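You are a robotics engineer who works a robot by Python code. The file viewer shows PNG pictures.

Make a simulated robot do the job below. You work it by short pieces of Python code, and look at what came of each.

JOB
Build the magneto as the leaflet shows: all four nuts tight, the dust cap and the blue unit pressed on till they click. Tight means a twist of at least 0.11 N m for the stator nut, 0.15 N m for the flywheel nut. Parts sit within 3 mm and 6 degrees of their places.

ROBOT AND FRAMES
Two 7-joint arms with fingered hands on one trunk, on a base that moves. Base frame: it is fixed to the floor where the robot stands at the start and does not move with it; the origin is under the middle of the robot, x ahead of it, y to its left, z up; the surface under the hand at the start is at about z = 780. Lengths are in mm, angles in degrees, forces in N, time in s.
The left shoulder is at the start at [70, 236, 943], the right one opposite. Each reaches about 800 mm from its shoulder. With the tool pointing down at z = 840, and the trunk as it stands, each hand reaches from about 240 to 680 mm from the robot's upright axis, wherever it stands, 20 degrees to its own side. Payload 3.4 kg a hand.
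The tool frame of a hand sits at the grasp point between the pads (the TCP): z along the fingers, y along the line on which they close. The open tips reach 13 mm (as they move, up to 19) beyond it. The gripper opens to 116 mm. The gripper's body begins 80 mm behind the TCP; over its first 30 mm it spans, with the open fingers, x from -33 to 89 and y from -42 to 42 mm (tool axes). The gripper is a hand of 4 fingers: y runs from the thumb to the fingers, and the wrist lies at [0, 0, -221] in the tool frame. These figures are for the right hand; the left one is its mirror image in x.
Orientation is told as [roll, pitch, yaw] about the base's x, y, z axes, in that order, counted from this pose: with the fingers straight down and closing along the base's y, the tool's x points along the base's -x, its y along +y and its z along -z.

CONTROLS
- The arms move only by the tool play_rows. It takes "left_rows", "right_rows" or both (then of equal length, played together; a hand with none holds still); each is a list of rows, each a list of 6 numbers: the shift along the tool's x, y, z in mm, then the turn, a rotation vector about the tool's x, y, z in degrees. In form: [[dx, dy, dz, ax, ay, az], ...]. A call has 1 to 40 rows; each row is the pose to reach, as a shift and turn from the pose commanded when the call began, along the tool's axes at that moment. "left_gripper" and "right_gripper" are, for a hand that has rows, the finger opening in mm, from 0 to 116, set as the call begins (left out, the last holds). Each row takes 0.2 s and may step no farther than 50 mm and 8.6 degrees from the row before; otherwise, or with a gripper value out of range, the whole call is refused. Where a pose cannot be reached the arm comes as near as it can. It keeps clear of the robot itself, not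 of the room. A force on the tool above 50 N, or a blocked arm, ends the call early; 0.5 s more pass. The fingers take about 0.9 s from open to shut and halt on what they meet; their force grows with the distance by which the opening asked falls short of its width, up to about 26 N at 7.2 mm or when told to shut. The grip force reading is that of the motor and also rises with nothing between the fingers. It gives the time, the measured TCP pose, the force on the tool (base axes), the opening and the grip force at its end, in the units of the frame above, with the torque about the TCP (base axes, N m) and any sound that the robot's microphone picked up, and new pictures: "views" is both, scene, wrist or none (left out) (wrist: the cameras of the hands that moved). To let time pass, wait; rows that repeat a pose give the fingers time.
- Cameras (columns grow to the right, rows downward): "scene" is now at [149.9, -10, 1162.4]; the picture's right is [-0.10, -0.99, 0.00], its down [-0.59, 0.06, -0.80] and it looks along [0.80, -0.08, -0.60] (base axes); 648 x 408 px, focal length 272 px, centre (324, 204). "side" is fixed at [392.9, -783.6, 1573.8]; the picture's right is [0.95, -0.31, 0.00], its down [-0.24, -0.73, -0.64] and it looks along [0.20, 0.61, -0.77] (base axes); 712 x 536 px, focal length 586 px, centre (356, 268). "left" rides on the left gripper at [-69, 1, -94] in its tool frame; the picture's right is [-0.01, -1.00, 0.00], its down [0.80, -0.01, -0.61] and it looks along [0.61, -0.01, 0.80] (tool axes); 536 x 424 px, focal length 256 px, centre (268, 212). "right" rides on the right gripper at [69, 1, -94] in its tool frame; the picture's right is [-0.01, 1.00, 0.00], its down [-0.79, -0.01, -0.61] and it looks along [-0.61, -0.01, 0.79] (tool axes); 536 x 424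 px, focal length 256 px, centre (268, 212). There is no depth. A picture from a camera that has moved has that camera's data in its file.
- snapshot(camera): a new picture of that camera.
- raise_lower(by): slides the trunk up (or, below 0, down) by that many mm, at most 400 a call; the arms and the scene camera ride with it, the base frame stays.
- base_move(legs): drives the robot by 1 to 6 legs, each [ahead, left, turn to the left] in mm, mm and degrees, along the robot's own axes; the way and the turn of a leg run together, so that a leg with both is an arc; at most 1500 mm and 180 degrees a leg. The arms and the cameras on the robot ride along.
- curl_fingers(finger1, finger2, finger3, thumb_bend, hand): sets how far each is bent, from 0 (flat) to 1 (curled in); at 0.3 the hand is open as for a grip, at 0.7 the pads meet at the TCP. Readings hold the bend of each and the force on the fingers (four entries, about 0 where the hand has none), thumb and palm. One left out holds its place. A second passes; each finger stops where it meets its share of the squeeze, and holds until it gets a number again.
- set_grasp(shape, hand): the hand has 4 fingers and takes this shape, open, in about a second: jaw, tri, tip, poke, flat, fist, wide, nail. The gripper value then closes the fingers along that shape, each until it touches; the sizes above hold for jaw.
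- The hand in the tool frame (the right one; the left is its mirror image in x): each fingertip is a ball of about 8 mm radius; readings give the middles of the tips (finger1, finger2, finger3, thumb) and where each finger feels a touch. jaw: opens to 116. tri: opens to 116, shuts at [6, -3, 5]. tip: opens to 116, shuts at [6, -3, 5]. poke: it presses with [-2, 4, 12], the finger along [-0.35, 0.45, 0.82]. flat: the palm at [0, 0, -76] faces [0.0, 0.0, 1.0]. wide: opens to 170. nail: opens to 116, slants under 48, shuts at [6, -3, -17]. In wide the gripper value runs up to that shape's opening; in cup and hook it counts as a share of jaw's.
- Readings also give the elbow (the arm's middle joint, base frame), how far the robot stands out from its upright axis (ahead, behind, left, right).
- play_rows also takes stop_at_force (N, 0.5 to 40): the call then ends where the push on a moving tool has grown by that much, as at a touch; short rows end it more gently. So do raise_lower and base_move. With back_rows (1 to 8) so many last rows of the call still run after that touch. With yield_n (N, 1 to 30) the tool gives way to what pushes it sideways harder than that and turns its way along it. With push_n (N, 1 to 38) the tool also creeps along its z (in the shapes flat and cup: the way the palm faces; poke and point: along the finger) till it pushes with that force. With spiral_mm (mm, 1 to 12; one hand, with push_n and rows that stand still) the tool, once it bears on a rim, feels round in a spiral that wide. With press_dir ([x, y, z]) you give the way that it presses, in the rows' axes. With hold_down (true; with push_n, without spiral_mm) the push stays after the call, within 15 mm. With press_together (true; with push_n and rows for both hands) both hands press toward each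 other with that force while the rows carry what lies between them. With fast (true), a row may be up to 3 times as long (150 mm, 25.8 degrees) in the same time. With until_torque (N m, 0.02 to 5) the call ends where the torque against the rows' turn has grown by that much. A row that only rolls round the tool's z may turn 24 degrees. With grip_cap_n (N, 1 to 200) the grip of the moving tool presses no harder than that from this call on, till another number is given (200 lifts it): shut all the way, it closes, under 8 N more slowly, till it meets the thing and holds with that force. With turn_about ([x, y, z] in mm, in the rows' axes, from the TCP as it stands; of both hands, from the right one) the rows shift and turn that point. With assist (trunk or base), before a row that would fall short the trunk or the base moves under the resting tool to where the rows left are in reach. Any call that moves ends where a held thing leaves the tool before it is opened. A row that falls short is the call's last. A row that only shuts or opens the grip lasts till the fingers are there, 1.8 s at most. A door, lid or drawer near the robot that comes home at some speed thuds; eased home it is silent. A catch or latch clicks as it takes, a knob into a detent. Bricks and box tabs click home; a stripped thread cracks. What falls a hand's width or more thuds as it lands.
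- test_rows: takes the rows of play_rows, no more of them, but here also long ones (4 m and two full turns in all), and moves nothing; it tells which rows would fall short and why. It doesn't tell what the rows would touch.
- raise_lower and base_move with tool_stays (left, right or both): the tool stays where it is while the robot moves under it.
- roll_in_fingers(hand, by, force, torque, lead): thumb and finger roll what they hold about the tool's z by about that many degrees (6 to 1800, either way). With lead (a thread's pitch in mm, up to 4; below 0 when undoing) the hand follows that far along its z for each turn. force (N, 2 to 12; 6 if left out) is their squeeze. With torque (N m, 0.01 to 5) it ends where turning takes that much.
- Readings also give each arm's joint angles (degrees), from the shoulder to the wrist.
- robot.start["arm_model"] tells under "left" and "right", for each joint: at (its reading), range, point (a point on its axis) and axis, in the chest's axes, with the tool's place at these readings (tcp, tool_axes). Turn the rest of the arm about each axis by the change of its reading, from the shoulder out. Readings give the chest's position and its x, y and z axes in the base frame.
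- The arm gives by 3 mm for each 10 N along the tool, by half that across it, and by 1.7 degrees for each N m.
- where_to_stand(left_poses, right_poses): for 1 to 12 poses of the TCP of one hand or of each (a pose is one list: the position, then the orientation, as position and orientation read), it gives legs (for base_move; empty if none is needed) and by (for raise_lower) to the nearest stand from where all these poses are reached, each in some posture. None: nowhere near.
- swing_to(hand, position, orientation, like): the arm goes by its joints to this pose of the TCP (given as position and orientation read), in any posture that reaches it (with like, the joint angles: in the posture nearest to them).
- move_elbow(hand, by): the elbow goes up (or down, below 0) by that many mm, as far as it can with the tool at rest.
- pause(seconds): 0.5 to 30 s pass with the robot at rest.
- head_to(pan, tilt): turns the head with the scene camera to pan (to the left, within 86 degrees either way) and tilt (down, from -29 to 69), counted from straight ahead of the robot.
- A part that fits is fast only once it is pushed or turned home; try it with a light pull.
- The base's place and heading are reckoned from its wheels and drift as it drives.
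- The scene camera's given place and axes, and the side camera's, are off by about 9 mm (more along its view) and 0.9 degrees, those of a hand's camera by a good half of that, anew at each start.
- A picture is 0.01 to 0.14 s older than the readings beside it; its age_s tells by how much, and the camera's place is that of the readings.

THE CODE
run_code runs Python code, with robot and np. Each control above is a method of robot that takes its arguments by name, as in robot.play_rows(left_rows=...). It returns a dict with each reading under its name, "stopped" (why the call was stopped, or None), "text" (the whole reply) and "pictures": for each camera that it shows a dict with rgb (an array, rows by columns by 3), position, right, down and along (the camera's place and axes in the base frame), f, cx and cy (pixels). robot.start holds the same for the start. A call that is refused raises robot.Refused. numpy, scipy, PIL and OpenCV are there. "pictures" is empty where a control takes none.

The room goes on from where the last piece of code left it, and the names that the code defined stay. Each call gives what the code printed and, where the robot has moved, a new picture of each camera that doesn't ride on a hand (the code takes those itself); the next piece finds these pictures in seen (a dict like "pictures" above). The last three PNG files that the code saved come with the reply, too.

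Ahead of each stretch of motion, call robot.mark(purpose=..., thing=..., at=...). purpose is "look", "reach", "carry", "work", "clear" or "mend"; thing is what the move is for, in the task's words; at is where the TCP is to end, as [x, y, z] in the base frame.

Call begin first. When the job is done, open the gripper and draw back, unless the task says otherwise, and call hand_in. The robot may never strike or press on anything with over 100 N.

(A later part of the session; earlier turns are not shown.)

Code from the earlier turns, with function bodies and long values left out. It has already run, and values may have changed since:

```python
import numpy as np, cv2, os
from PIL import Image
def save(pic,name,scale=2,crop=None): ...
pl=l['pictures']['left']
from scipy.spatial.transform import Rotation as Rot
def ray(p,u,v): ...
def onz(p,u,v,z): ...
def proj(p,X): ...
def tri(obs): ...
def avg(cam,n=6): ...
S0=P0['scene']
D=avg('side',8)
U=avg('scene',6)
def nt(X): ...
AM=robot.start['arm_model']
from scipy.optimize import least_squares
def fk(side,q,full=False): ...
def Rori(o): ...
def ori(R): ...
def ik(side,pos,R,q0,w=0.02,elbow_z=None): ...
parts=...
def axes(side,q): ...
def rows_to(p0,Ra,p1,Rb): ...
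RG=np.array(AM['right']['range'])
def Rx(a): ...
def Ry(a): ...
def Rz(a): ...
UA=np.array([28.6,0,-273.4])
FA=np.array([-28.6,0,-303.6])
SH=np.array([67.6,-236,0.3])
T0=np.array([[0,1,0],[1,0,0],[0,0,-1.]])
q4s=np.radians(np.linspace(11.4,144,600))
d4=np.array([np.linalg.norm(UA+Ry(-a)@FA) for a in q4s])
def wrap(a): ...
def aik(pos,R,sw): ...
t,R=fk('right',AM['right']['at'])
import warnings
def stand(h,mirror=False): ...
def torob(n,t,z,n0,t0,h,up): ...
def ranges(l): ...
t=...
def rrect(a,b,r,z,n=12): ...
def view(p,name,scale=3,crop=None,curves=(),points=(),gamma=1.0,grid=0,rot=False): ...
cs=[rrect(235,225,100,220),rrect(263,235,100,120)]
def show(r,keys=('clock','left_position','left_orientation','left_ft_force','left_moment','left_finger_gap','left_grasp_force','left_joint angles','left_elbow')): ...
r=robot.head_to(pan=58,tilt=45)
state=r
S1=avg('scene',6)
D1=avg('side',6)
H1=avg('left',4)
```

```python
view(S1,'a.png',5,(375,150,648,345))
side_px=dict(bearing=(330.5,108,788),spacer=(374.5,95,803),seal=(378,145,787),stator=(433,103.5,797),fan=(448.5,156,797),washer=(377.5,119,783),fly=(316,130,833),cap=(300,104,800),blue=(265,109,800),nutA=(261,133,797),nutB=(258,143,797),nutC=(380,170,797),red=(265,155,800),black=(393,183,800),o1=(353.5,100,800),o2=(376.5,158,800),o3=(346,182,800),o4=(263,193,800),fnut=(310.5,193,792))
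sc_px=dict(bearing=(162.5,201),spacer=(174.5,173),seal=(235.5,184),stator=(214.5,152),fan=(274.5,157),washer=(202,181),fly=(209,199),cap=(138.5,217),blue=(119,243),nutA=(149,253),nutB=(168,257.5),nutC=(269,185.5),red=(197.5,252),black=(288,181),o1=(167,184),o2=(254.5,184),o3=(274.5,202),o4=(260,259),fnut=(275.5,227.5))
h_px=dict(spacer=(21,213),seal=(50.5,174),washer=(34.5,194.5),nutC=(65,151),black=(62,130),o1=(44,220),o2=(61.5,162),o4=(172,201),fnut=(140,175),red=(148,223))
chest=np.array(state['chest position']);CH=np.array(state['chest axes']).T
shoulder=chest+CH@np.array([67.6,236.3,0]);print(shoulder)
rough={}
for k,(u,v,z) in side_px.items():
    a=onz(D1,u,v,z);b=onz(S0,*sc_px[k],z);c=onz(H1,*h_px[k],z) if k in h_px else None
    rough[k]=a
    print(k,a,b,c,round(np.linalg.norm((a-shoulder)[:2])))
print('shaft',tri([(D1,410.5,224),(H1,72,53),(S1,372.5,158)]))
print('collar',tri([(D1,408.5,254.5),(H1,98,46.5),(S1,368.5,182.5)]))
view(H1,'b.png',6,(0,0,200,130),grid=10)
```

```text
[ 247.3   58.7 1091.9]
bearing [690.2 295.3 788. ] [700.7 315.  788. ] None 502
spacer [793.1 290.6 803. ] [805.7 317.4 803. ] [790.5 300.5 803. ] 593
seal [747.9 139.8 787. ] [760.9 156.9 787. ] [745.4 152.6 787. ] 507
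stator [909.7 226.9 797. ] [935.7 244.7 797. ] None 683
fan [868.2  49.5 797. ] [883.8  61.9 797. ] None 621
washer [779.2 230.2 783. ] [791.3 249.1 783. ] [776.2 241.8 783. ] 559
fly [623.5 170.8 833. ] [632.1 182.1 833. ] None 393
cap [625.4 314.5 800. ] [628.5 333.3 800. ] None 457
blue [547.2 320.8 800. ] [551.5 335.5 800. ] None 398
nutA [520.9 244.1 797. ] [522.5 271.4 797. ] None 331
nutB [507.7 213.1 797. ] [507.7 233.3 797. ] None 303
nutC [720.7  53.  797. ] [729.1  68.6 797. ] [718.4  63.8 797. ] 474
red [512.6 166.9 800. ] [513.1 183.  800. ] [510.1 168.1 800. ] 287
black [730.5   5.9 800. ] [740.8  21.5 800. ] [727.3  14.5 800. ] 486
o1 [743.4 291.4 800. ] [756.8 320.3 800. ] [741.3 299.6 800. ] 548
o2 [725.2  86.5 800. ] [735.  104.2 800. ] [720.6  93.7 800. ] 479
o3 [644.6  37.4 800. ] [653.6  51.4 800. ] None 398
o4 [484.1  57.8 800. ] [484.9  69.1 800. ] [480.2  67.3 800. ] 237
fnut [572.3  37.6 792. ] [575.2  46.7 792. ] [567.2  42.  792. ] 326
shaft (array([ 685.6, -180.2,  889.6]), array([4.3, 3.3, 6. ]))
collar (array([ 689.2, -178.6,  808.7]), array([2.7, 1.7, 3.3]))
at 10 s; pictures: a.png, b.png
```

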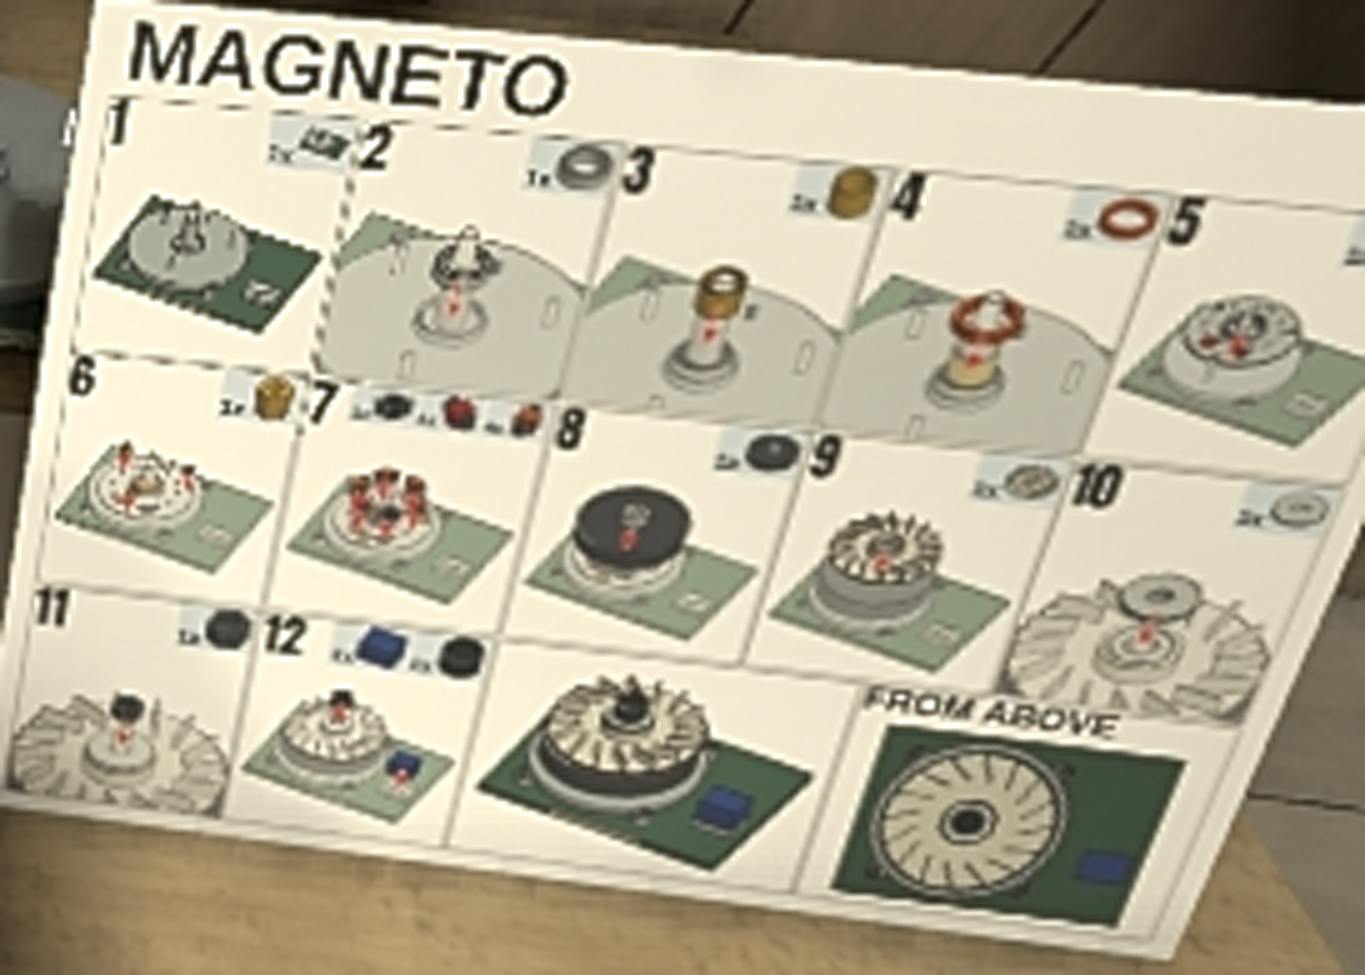

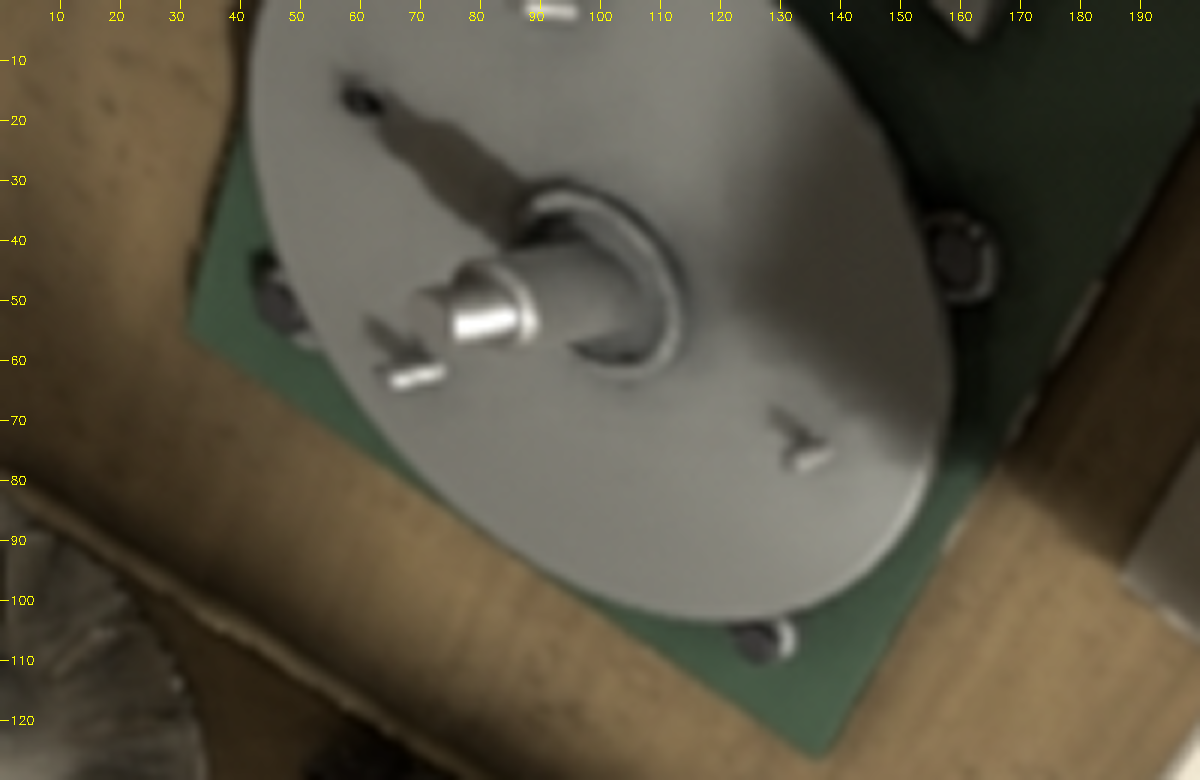

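```python
from scipy.spatial.transform import Slerp
MIR=np.diag([1.,-1,1])
def chest_now(): return np.array(state['chest position']),np.array(state['chest axes']).T
def lik(pos,R,sw,dz=0):
    c,C=chest_now();p=C.T@(np.array(pos,float)-c-[0,0,dz]);Rc=C.T@R
    Rm=MIR@Rc@np.diag([-1.,1,1])
    return [(q,c+[0,0,dz]+C@(MIR@e)) for q,e in aik(MIR@p,Rm,sw)]
def cur(): return np.array(state['left_position'],float),Rori(state['left_orientation'])
print([ (sw,lik(*cur(),sw)) for sw in (95,100,105)])
def Rd(yaw,tilt=0,tdir=0):
    """yaw about z; fingers lean toward azimuth tdir by tilt"""
    a=np.radians(tdir);ax=np.array([np.sin(a),-np.cos(a),0])
    return Rot.from_rotvec(ax*np.radians(tilt)).as_matrix()@Rori([0,0,yaw])
for nm,p in dict(bearing=(690,300,790),shaft=(688,-180,830),shaft_hi=(688,-180,930),o4=(482,65,800),blue=(547,325,800)).items():
    for sw in (50,70,90,120):
        print(nm,sw,[(q.round(0),e.round(0)) for q,e in lik(p,Rd(0),sw)])
robot.mark(purpose='reach',thing='bearing',at=[690,300,790])
r=robot.set_grasp(shape='tri',hand='left');state=r;show(r);print(r['left_fingertips'],r['left_bend'])
H2=avg('left',4)
view(H2,'a.png',2,points=[cur()[0]+cur()[1]@np.array(t) for t in r['left_fingertips']])
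```

```text
[(95, []), (100, []), (105, [])]
bearing 50 [(array([ -40.,   50.,   77.,   68., -129.,  102.,  -94.]), array([391., 257., 968.])), (array([ 140.,  130., -103.,   68., -129.,  102.,  -94.]), array([391., 257., 968.]))]
bearing 70 [(array([ -58.,   53.,   74.,   68., -112.,   93.,  -89.]), array([ 386.,  281., 1009.])), (array([ 122.,  127., -106.,   68., -112.,   93.,  -89.]), array([ 386.,  281., 1009.]))]
bearing 90 [(array([ 103.,  124., -106.,   68.,  -95.,   82.,  -86.]), array([ 388.,  291., 1055.]))]
bearing 120 [(array([  71.,  120., -103.,   68.,  -68.,   67.,  -89.]), array([ 407.,  280., 1122.]))]
shaft 50 [(array([  43.,   52.,  -19.,   71., -127.,  107.,  -35.]), array([498.,  48., 981.]))]
shaft 70 [(array([  55.,   62.,  -44.,   71., -109.,   97.,  -30.]), array([ 513.,   68., 1024.]))]
shaft 90 [(array([ 81.,  68., -84.,  71., -93.,  86., -28.]), array([ 521.,   74., 1073.]))]
shaft 120 [(array([ 119.,   60., -143.,   71.,  -67.,   70.,  -31.]), array([ 517.,   54., 1145.])), (array([-61., 120.,  37.,  71., -67.,  70., -31.]), array([ 517.,   54., 1145.]))]
shaft_hi 50 []
shaft_hi 70 [(array([  75.,   64.,  -56.,   70., -103.,  106.,  -29.]), array([ 521.,   62., 1072.]))]
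shaft_hi 90 [(array([104.,  67., -99.,  70., -86.,  96., -28.]), array([ 520.,   73., 1120.]))]
shaft_hi 120 [(array([-44., 124.,  29.,  70., -61.,  80., -33.]), array([ 504.,   60., 1191.]))]
o4 50 []
o4 70 [(array([ -63.,   34.,   61.,  142., -114.,  100.,  -32.]), array([298., 305., 982.])), (array([ 117.,  146., -119.,  142., -114.,  100.,  -32.]), array([298., 305., 982.]))]
o4 90 [(array([  95.,  138., -109.,  142., -105.,   83.,  -26.]), array([ 324.,  321., 1068.]))]
o4 120 [(array([ 54., 134., -87., 142., -93.,  56., -22.]), array([ 362.,  287., 1192.]))]
blue 50 [(array([ -49.,   21.,   89.,  102., -126.,  111.,  -94.]), array([259., 281., 931.]))]
blue 70 []
blue 90 []
blue 120 []
stopped: None | clock 11.1 | position [432.0, -299.8, 1214.7] | orientation [0.0, 0.1, -58.7] | ft_force [-0.1, 0.7, -0.6] | moment [0.04, -0.04, 0.03] | finger_gap 115.8 | grasp_force 0.0 | joint angles [143.1, 25.9, -114.1, 59.4, -49.9, 115.5, -57.6] | elbow [414.9, -30.9, 1291.8]
[[-18.4, 66.1, 5.0], [18.8, 65.4, 4.8], [19.4, -66.1, 5.0], [-18.9, -66.0, 5.3]] [0.3, 0.3, 0.3, 0.3]
at 11 s; pictures: scene, side, a.png
```

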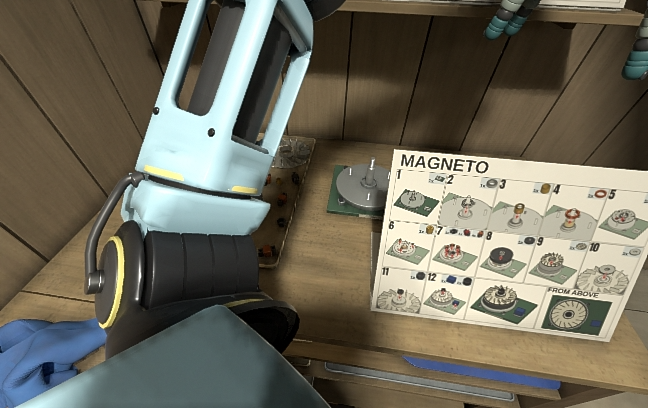

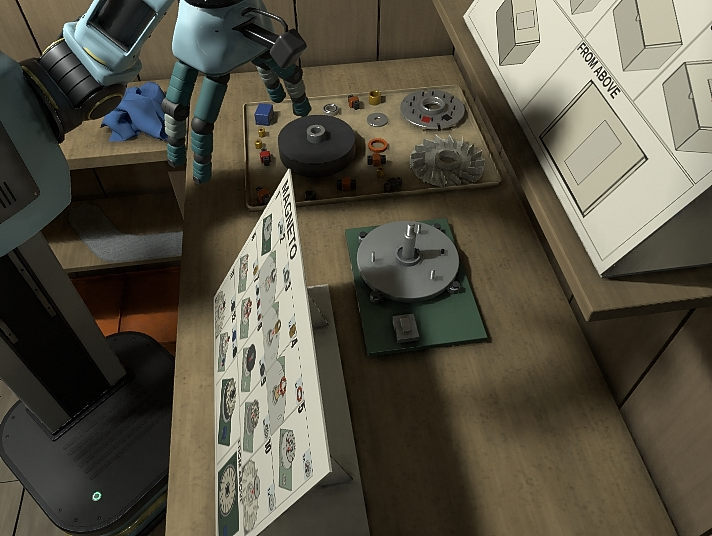

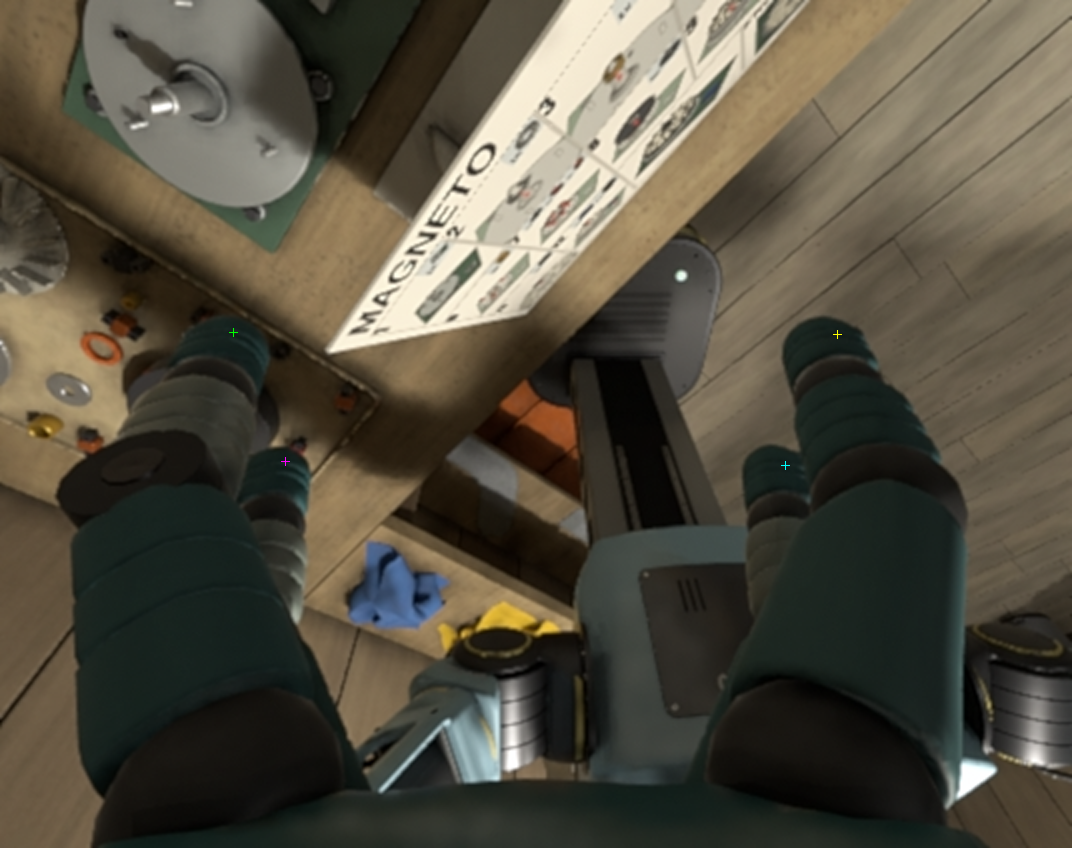

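```python
LOG=[]
def pathrows(wps,step=42.,astep=7.5,blend=25.,ease=True,start=None,hold=0):
    p0,Ra=start if start is not None else cur()
    P=[p0]+[np.array(w[0],float) for w in wps];Rs=[Ra]
    for w in wps: Rs.append(w[1] if len(w)>1 and w[1] is not None else Rs[-1])
    # dense path in units of rows
    S=[0.]
    for i in range(1,len(P)):
        a=np.degrees(Rot.from_matrix(Rs[i-1].T@Rs[i]).magnitude())
        st=wps[i-1][2] if len(wps[i-1])>2 else step
        S.append(S[-1]+max(np.linalg.norm(P[i]-P[i-1])/st,a/astep,1e-3))
    S=np.array(S);P=np.array(P);sl=Slerp(S,Rot.from_matrix(np.array(Rs)))
    tot=S[-1]
    if ease and tot>1.5:
        n=int(np.ceil(tot+1.0));v=np.ones(n);v[0]=0.55;v[-1]=0.45;s=np.cumsum(v)/v.sum()*tot
    else:
        n=max(int(np.ceil(tot-1e-6)),1);s=np.arange(1,n+1)/n*tot
    s=np.clip(s,0,tot);rows=[]
    for x in s:
        p=np.array([np.interp(x,S,P[:,k]) for k in range(3)])
        rows.append([float(c) for c in rows_to(p0,Ra,p,sl(x).as_matrix())])
    return rows+[rows[-1]]*hold
def play(rows,grip=None,quiet=False,**kw):
    global state
    if grip is not None: kw['left_gripper']=float(grip)
    r=robot.play_rows(left_rows=rows,**kw);state=r
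    if not quiet: show(r)
    return r
def test(rows):
    w=robot.test_rows(left_rows=rows);return w['text'].split('\n')[0]
def move(wps,grip=None,step=42.,astep=7.5,hold=0,check=True,ease=True,**kw):
    rows=pathrows(wps,step,astep,hold=hold,ease=ease)
    if check:
        t=test(rows)
        if 'short' in t: raise RuntimeError(t)
    return play(rows,grip,**kw)
PICS={}
def look(name,n=4):
    p=avg('left',n);p['tcp'],p['R']=cur();p['tips']=np.array(state['left_fingertips']);PICS[name]=p;return p
PICS['H2']=H2;H2['tcp'],H2['R']=cur();H2['tips']=np.array(state['left_fingertips'])
rows=pathrows([((640,-130,1100),Rd(-30)),((690,280,930),Rd(20))]);print(len(rows),test(rows))
r=move([((560,-200,1150),Rd(-42)),((660,-110,1040),Rd(-25))],grip=56)
print(r['left_fingertips'],r['left_bend'],r['chest position'])
A=look('A');view(A,'a.png',2,points=[cur()[0]+cur()[1]@np.array(t) for t in r['left_fingertips']])
```

```text
19 left hand would fall short: row 10, 11, 12, 13, 14, 15, 16, 17, 18, 19 (row 10: joint 1, 3, 6 at its end (1 is at the shoulder); short by 24.0 mm and 3.0 degrees; another posture of the arm reaches the last pose; with assist the robot looks for a place from which the rows are in reach)
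stopped: None | clock 14.4 | position [659.5, -108.0, 1041.0] | orientation [0.2, -0.1, -25.0] | ft_force [0.2, 0.2, 0.4] | moment [-0.01, 0.03, -0.03] | finger_gap 56.2 | grasp_force 0.1 | joint angles [147.2, 74.1, -129.0, 81.5, -79.0, 108.4, -52.2] | elbow [503.2, 131.5, 1161.0]
    left joints allow a turn about the tool's z of : [120.0, -220.0]
[[-19.4, 36.4, 3.5], [18.8, 35.7, 4.3], [19.3, -36.3, 3.7], [-19.1, -35.9, 4.9]] [0.51, 0.51, 0.51, 0.5] [10.5, -3.2, 1089.9]
at 14 s; pictures: scene, side, a.png
```

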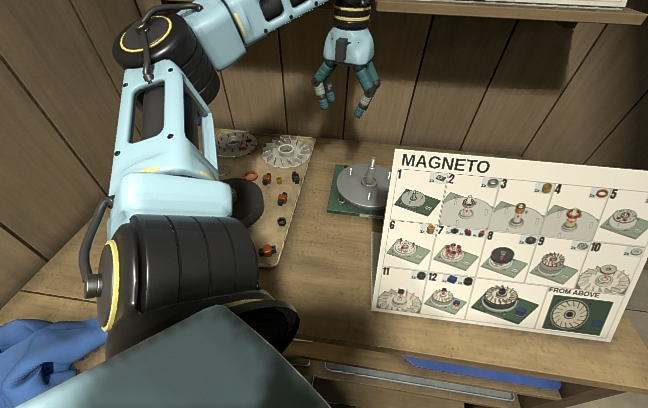

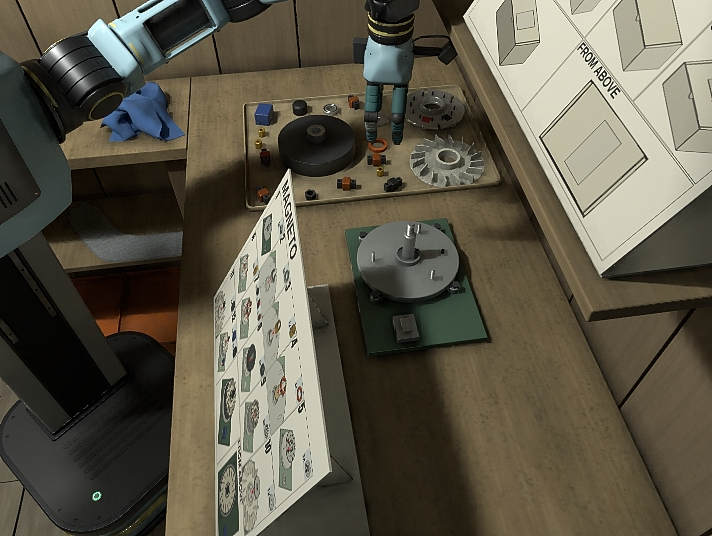

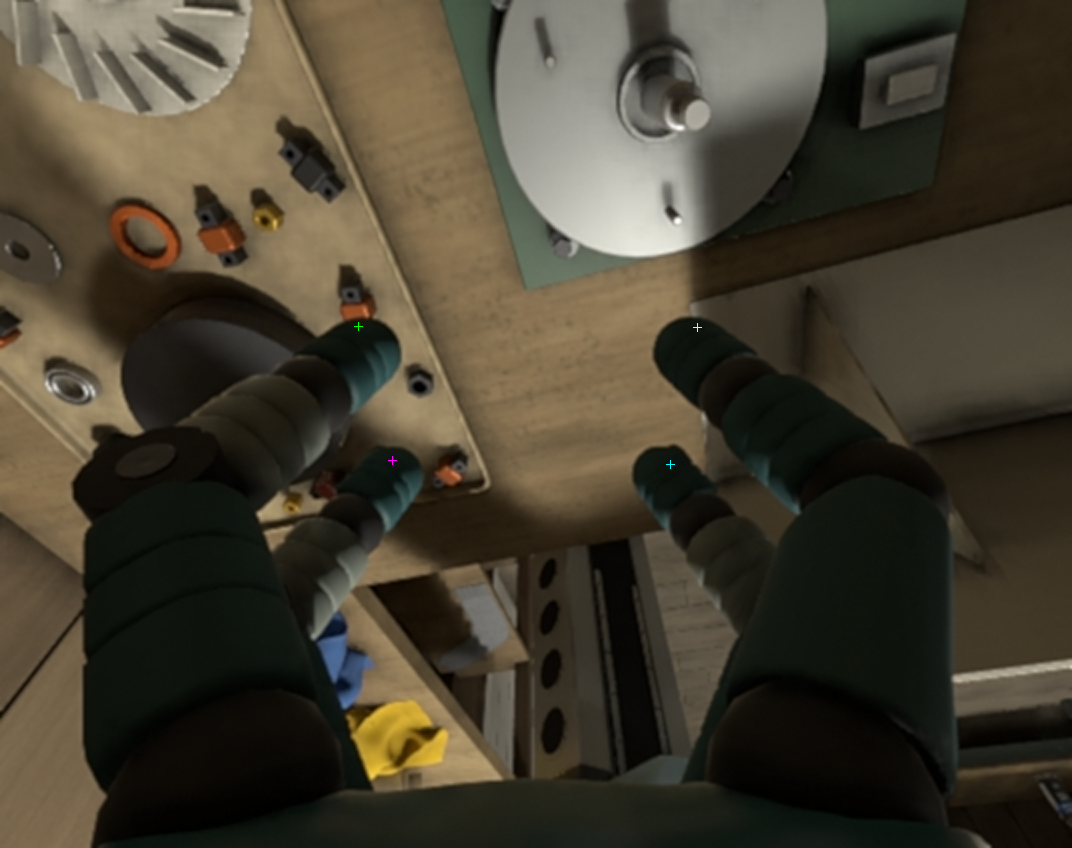

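```python
for dz in (0,-60,-120):
  for wps in ([((680,-60,950+dz),Rd(-15)),((690,290,900+dz),Rd(20)),((690,300,790+dz),Rd(20))],
            [((690,290,900+dz),Rd(20)),((690,300,790+dz),Rd(20))],
            [((720,0,950+dz),Rd(0)),((750,200,900+dz),Rd(20)),((690,300,790+dz),Rd(20))]):
    rows=pathrows(wps);print(dz,len(rows),test(rows)[:200])
```

```text
0 15 every row is in reach
0 14 left hand would fall short: row 3, 4, 5, 6, 7, 8, 9, 10, 11, 12, 13, 14 (row 3: joint 1, 3, 6 at its end (1 is at the shoulder); short by 31.0 mm and 3.0 degrees; another posture of the arm reaches th
0 14 every row is in reach
-60 16 every row is in reach
-60 15 every row is in reach
-60 15 every row is in reach
-120 18 every row is in reach
-120 15 every row is in reach
-120 16 every row is in reach
at 14 s; pictures: scene, side
```

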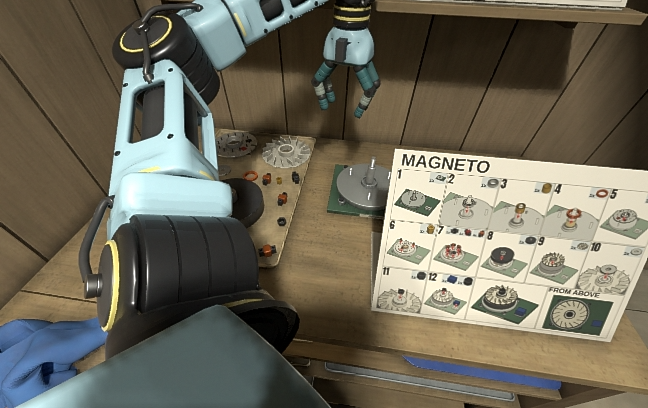

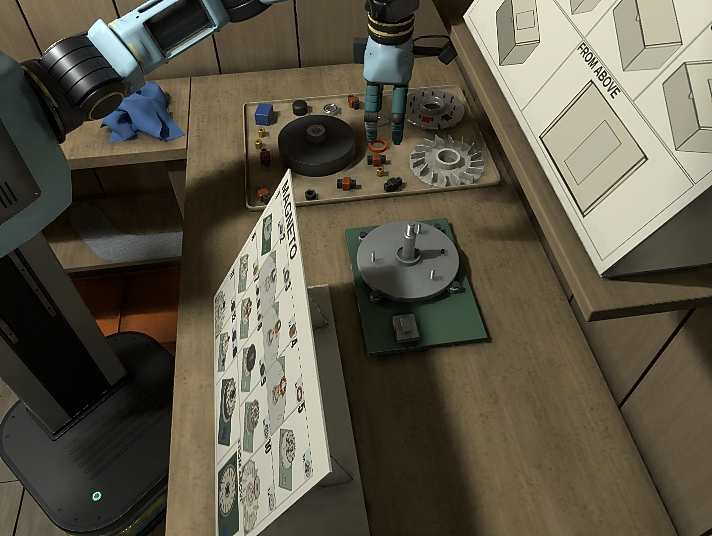

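```python
r=move([((715,-20,950),Rd(-8)),((735,110,905),Rd(10))])
B=look('B');view(B,'a.png',2)
r=move([((725,220,890),Rd(25)),((692,300,860),Rd(40))])
C=look('C');view(C,'b.png',2)
```

```text
stopped: None | clock 16.6 | position [735.0, 108.6, 904.2] | orientation [-0.1, 0.5, 10.0] | ft_force [0.3, -1.0, -0.6] | moment [0.0, 0.0, -0.01] | finger_gap 56.2 | grasp_force 0.1 | joint angles [135.1, 106.5, -113.3, 75.9, -106.5, 106.8, -51.7] | elbow [462.3, 224.6, 1049.7]
    left joints allow a turn about the tool's z of : [120.0, -220.0]
    the left wrist leant on something, up to 33 N : 
stopped: None | clock 18.4 | position [693.4, 300.9, 861.0] | orientation [-0.1, -0.3, 40.0] | ft_force [-0.1, 0.0, 0.1] | moment [0.04, 0.02, 0.03] | finger_gap 56.2 | grasp_force 0.1 | joint angles [114.1, 125.1, -93.3, 70.7, -108.8, 100.4, -47.2] | elbow [387.6, 288.4, 1033.7]
    left joints allow a turn about the tool's z of : [120.0, -230.0]
at 18 s; pictures: scene, side, a.png, b.png
```

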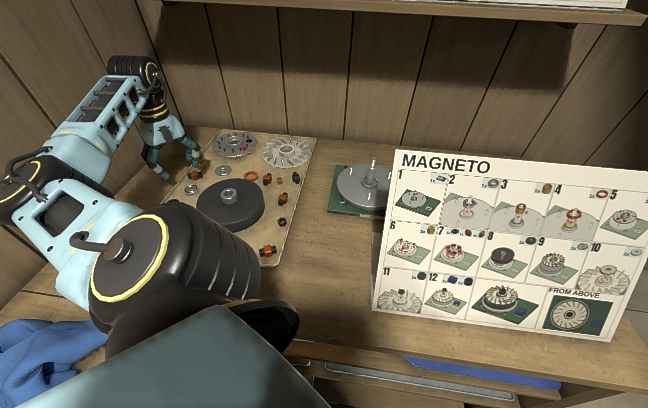

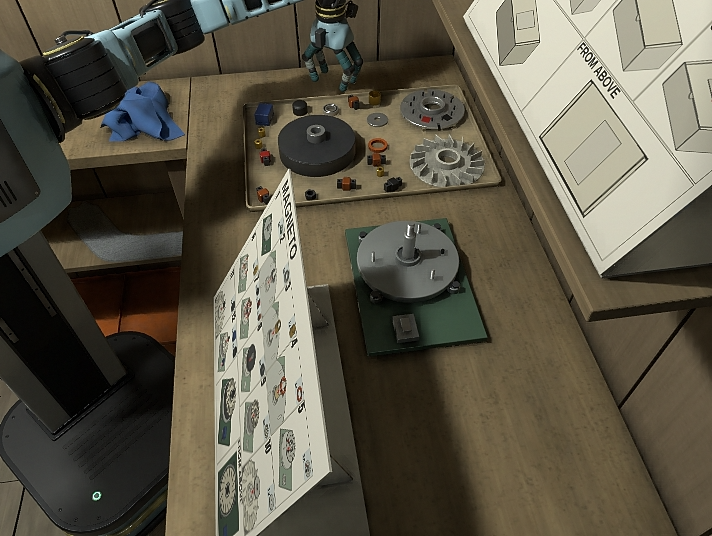

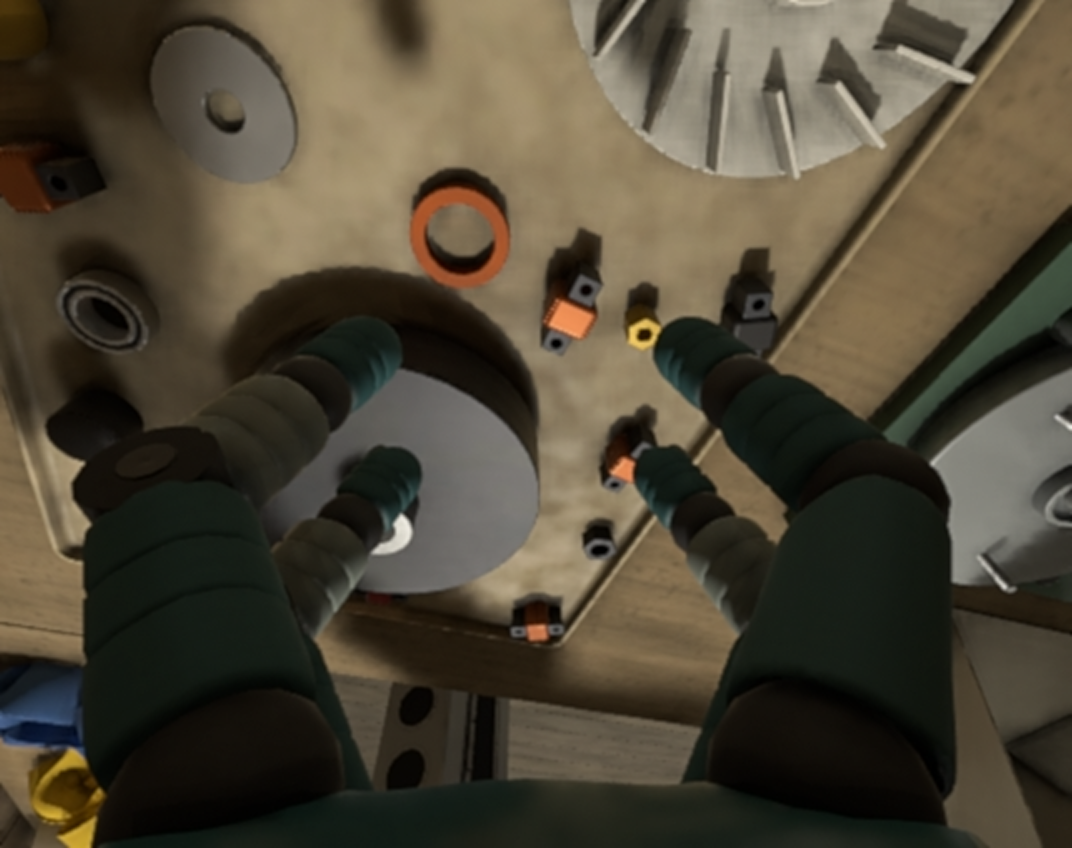

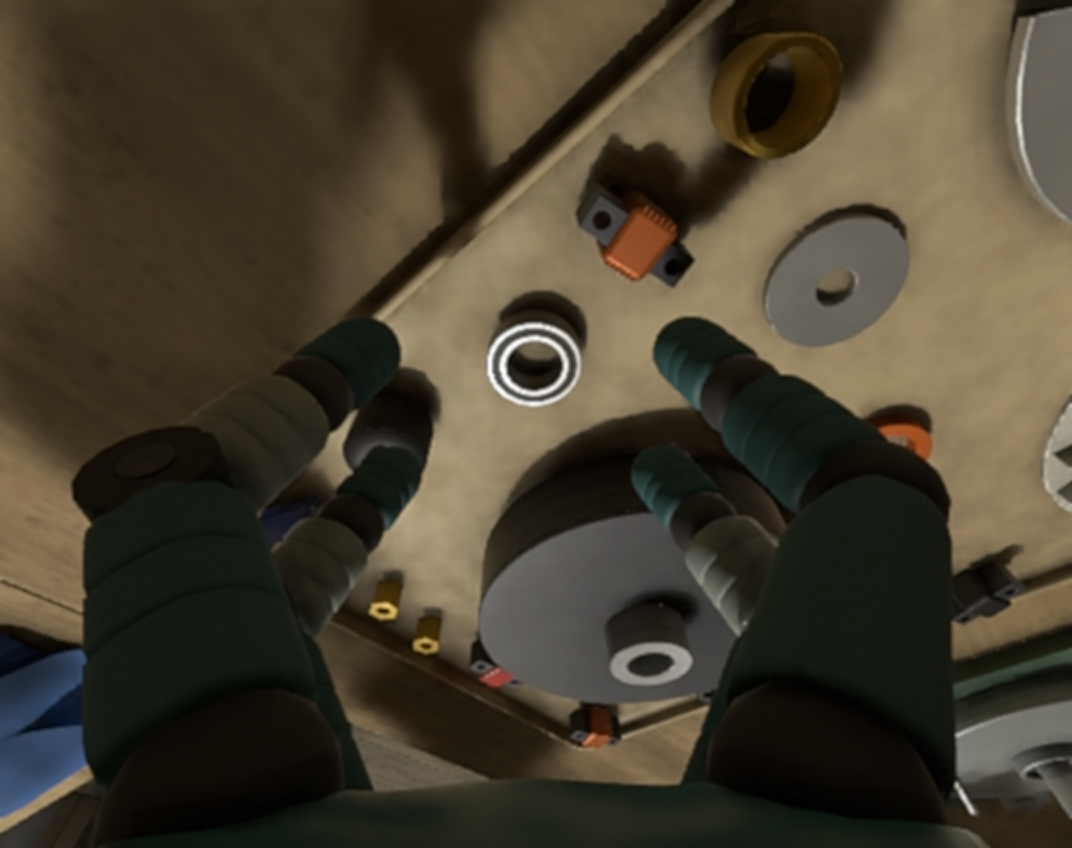

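```python
S2=avg('scene',4);D2=avg('side',4)
view(S2,'a.png',2,(0,0,648,200),grid=20,gamma=0.7)
view(D2,'b.png',2,(280,0,712,360),grid=20,gamma=0.7)
# shelf front edge: two rays from the side camera, plane from the scene camera
def edge(pA,a1,a2,pB,b1,b2):
    n=np.cross(ray(pB,*b1),ray(pB,*b2));out=[]
    for a in (a1,a2):
        d=ray(pA,*a);s=(pB['position']-pA['position'])@n/(d@n);out.append(pA['position']+s*d)
    return out
for e in edge(D2,(579,313),(430,0),S2,(345,0),(643,12)): print(e,nt(e))
print(nt(B['tcp']),nt(A['tcp']),nt(A['position']),nt(B['position']))
```

```text
[ 637.5 -590.1 1204.9] [ 729.4 -471.7 1204.9]
[ 720.8  -99.6 1209.9] [ 727.2   25.9 1209.9]
[705.4 233.4 904.2] [ 668.2    7.  1041. ] [ 734.5  -12.  1136.1] [770.  256.6 997.2]
at 18 s; pictures: a.png, b.png
```

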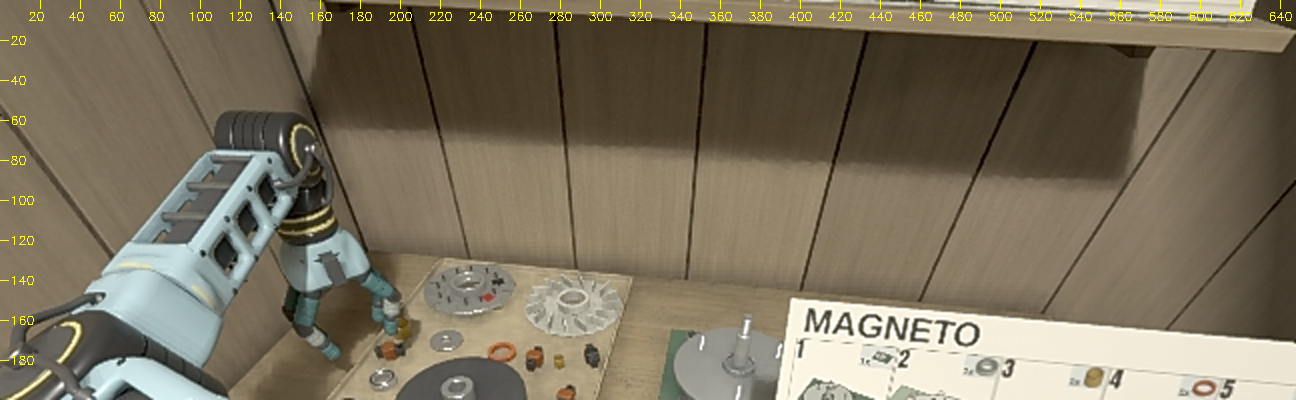

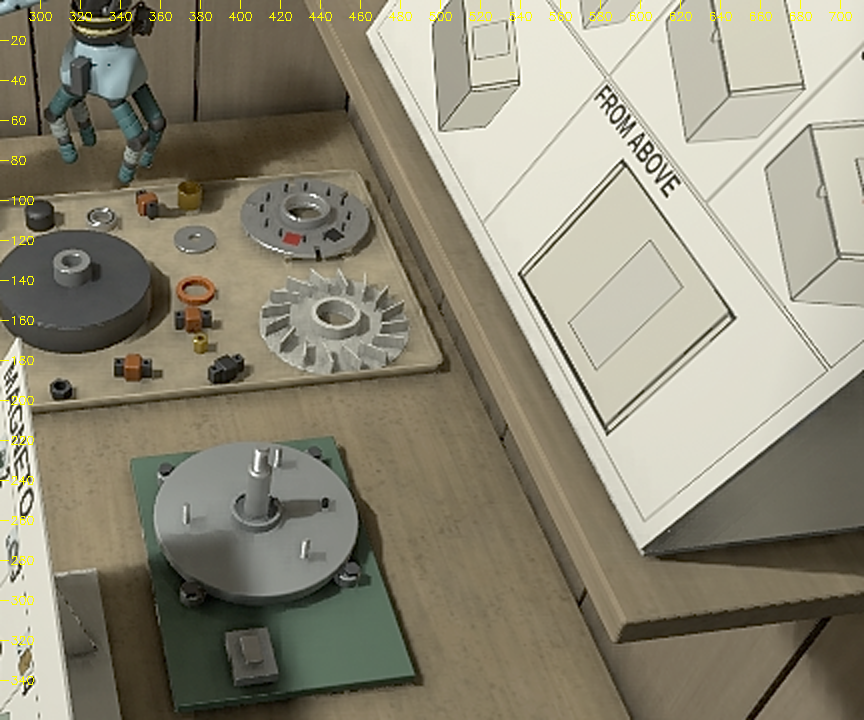

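```python
from scipy.ndimage import map_coordinates,gaussian_filter
CAL=np.zeros(7)
def cam(p,cal=None):
    cal=CAL if cal is None else cal
    Cm=np.stack([p['right'],p['down'],p['along']],1).astype(float)
    u,s,vt=np.linalg.svd(Cm);Cm=u@vt
    q=dict(p);q['position']=p['position']+Cm@cal[:3];C2=Cm@Rot.from_rotvec(np.radians(cal[3:6])).as_matrix()
    q['right'],q['down'],q['along']=C2.T;q['f']=p['f']*(1+cal[6]/100);return q
obs={'washer':dict(A=(16,250),B=(225,110),C=(837,287),H2=(69,389)),'seal':dict(A=(145,237),B=(460,238),H2=(101,348)),
'nutC':dict(A=(266,217),B=(644,333)),'bearing':dict(A=(68,384),B=(102,314),C=(534,364)),'fnut':dict(A=(420,382),B=(599,548)),
'blk1':dict(A=(290,153),B=(757,303)),'o2a':dict(A=(207,214),B=(585,289)),'o2b':dict(A=(232,259),B=(556,343)),'o1b':dict(B=(58,183),C=(674,267)),
'stud':dict(A=(677,218),B=(1011,587)),'shaft':dict(A=(694,114),H2=(144,106)),'nutB':dict(A=(292,504),C=(426,646))}
names=list(obs)
X0=np.array([tri([(PICS[k],u/2,v/2) for k,(u,v) in obs[n].items()])[0] for n in names])
def res(x):
    cal=np.r_[x[:6],0];X=x[6:].reshape(-1,3);e=[]
    cs={k:cam(PICS[k],cal) for k in PICS}
    for i,n in enumerate(names):
        for k,(u,v) in obs[n].items(): e+=list(proj(cs[k],X[i])-[u/2,v/2])
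    return np.r_[e,x[:3]/5*0.7,x[3:6]/0.5*0.7]
s=least_squares(res,np.r_[np.zeros(6),X0.ravel()]);CAL[:6]=s.x[:6];print(CAL.round(2),np.sqrt(np.mean(s.fun**2)))
J=s.jac;print(np.sqrt(np.diag(np.linalg.inv(J.T@J)))[:6]*0.7)
PT=dict(zip(names,s.x[6:].reshape(-1,3)));print(PT)
def circ(c,r,n=48,a0=0,a1=360,R=None):
    a=np.radians(np.linspace(a0,a1,n,endpoint=(a1-a0)<360));d=np.stack([np.cos(a),np.sin(a),0*a],1)*r
    return np.array(c,float)+(d if R is None else d@R.T)
def sil(c,X,r,n=40):
    d=X-c['position'];L=np.linalg.norm(d);d/=L;u=np.cross(d,[0,0,1.]);u/=np.linalg.norm(u);v=np.cross(d,u)
    a=np.linspace(0,2*np.pi,n,endpoint=False);return X-d*r*r/L+r*np.sqrt(1-r*r/L/L)*(np.outer(np.cos(a),u)+np.outer(np.sin(a),v))
c=cam(C);view(c,'a.png',5,(140,130,400,280),[sil(c,C['tcp']+C['R']@t,8) for t in C['tips']]+[circ(PT['bearing'],17)],gamma=0.7)
```

```text
[-3.3 -0.9 -1.2 -0.1  0.9  0.5  0. ] 0.39740256714912436
[2.8 4.2 4.5 0.2 0.2 0.3]
{'washer': array([761.9, 221.5, 789.7]), 'seal': array([732.8, 137.4, 790.7]), 'nutC': array([708.8,  53.8, 797.4]), 'bearing': array([674.8, 283.6, 794. ]), 'fnut': array([560.6,  34.1, 795.1]), 'blk1': array([731.7,  13.3, 801.3]), 'o2a': array([725.2,  84.7, 800.1]), 'o2b': array([697.9,  91.3, 799.3]), 'o1b': array([731.4, 275.8, 802.1]), 'stud': array([ 614.5, -177.9,  837.8]), 'shaft': array([ 672.9, -186.7,  896.2]), 'nutB': array([497.2, 213.2, 798.9])}
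at 18 s; pictures: a.png
```

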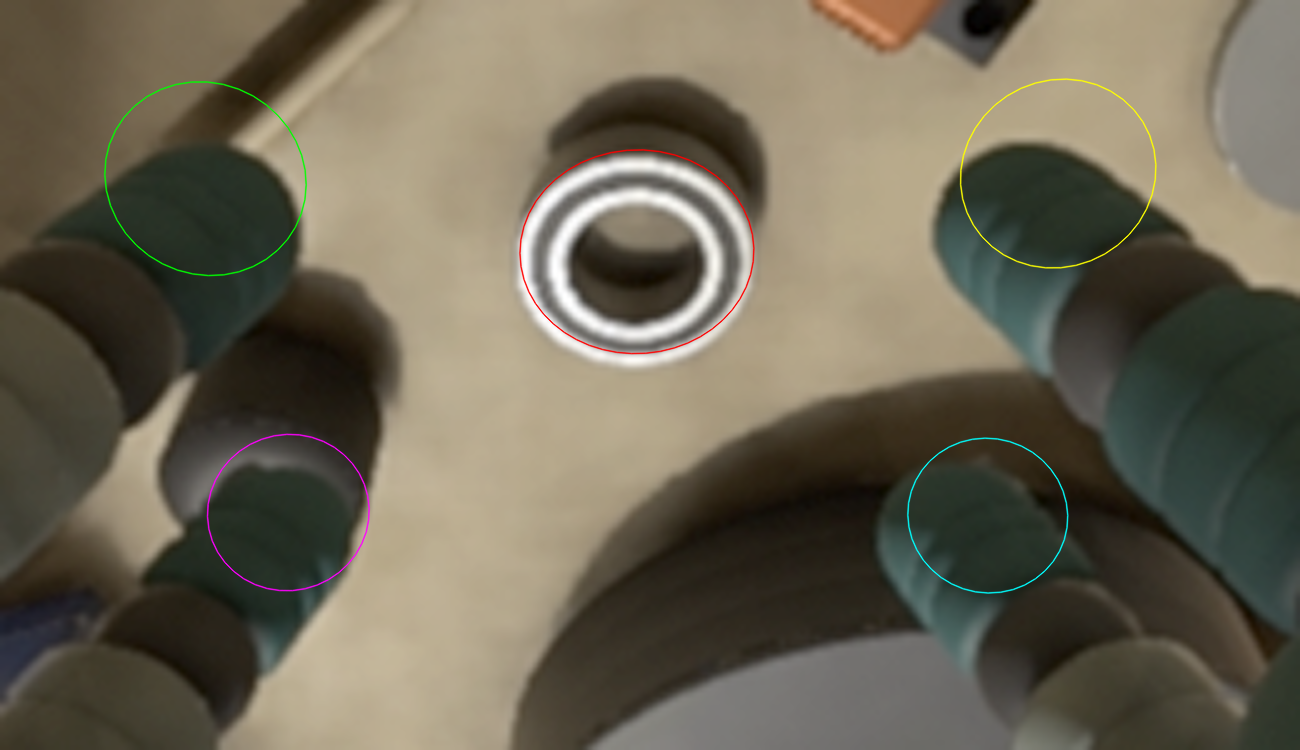

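```python
tipc=[(181,177.6),(196,237),(331,237),(346,177)]
def res(x):
    cal=np.r_[x[:6],0];X=x[6:].reshape(-1,3);e=[]
    cs={k:cam(PICS[k],cal) for k in PICS}
    for i,n in enumerate(names):
        for k,(u,v) in obs[n].items(): e+=list(proj(cs[k],X[i])-[u/2,v/2])
    for t,uv in zip(C['tips'],tipc): e+=list(0.5*(proj(cs['C'],C['tcp']+C['R']@t)-uv))
    return np.r_[e,x[:3]/5*0.5,x[3:6]/0.5*0.5]
s=least_squares(res,np.r_[np.zeros(6),X0.ravel()]);CAL[:6]=s.x[:6];print(CAL.round(2),np.sqrt(np.mean(s.fun**2)),s.fun[-14:-6])
PT=dict(zip(names,s.x[6:].reshape(-1,3)));print(PT)
def edges(p,uv,w=3.,closed=True,pol=0,thr=4.,sig=0.6):
    """sub-pixel edge points along the normals of the image curve uv; pol=+1: brighter outside, -1: brighter inside"""
    im=p['rgb'].astype(float);im=np.stack([gaussian_filter(im[...,k],sig) for k in range(3)],-1)
    t=(np.roll(uv,-1,0)-np.roll(uv,1,0)) if closed else np.gradient(uv,axis=0)
    n=np.stack([t[:,1],-t[:,0]],1);n/=np.linalg.norm(n,axis=1)[:,None]
    if np.mean(np.sum(n*(uv-uv.mean(0)),1))<0:n=-n
    s=np.arange(-w-.5,w+.51,0.1);out=[];ok=[]
    for q,m in zip(uv,n):
        P=q+np.outer(s,m)-0.5
        if P.min()<1 or P[:,0].max()>im.shape[1]-2 or P[:,1].max()>im.shape[0]-2: out.append(q);ok.append(False);continue
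        v=np.stack([map_coordinates(im[...,k],[P[:,1],P[:,0]],order=1) for k in range(3)],1)
        g=(v[10:]-v[:-10]);sc=s[5:-5]
        a=np.linalg.norm(g,axis=1)/1.73 if pol==0 else pol*g.mean(1)
        a=gaussian_filter(a,3.,mode='nearest');i=np.argmax(a);out.append(q+m*sc[i]);ok.append(a[i]>thr and 0<i<len(a)-1)
    return np.array(out),np.array(ok)
def onz_many(c,uv,z):
    d=c['along']+np.outer((uv[:,0]-c['cx'])/c['f'],c['right'])+np.outer((uv[:,1]-c['cy'])/c['f'],c['down'])
    return c['position']+d*((z-c['position'][2])/d[:,2])[:,None]
def circ_res(c,uv,X,r):
    P=onz_many(c,uv,X[2]);d=P-X;Q=X+d/np.linalg.norm(d,axis=1)[:,None]*r
    tq=proj(c,Q+np.cross([0,0,1],d)/r*0.1)-proj(c,Q);tq/=np.linalg.norm(tq,axis=1)[:,None];e=uv-proj(c,Q)
    return e[:,0]*tq[:,1]-e[:,1]*tq[:,0]
def draw(p,name,scale,crop,pts=(),curves=(),gamma=0.7,grid=0,points=()):
    im=view(p,None,scale,crop,curves,points,gamma,grid);x0,y0=max(int(crop[0]),0),max(int(crop[1]),0)
    for uv in pts:
        for q in uv: cv2.circle(im,(int((q[0]-x0)*scale),int((q[1]-y0)*scale)),1,(255,0,0),-1)
    if name:Image.fromarray(im).save(name)
    return im
TE={}
for k in ('H2','A','B','C'):
    p=PICS[k];c=cam(p)
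    for i,t in enumerate(p['tips']):
        X=p['tcp']+p['R']@t;uv=proj(c,sil(c,X,8,60));e,ok=edges(p,uv,3.,thr=5)
        d=uv-uv.mean(0);a=np.degrees(np.arctan2(-d[:,1],d[:,0]*(1 if t[1]>0 else -1)))
        TE[k,i]=e[ok&(a>-15)&(a<(135 if k=='H2' else 110))]
ims=[draw(cam(PICS[k]),None,4,(70,145,450,265),[TE[k,i] for i in range(4)],[sil(cam(PICS[k]),PICS[k]['tcp']+PICS[k]['R']@t,8) for t in PICS[k]['tips']]) for k in ('H2','A','C')]
Image.fromarray(np.vstack(ims)).save('a.png')
```

```text
[-1.2 -5.  -5.7 -0.3  0.7  0.5  0. ] 0.45312430653172076 [ 0.1 -0.7  0.6  0.8  0.5  1.1 -0.9 -1. ]
{'washer': array([767.1, 222.2, 788.7]), 'seal': array([737.4, 137.3, 789.5]), 'nutC': array([712.9,  52.6, 796.1]), 'bearing': array([679. , 285.3, 793.4]), 'fnut': array([563.3,  32.9, 794.5]), 'blk1': array([736.1,  11.5, 800. ]), 'o2a': array([729.6,  83.9, 798.8]), 'o2b': array([702. ,  90.5, 798.1]), 'o1b': array([736.3, 277.3, 801.4]), 'stud': array([ 617.9, -181.1,  837.3]), 'shaft': array([ 676.4, -190.4,  895.2]), 'nutB': array([499.2, 214.1, 799. ])}
at 18 s; pictures: a.png
```

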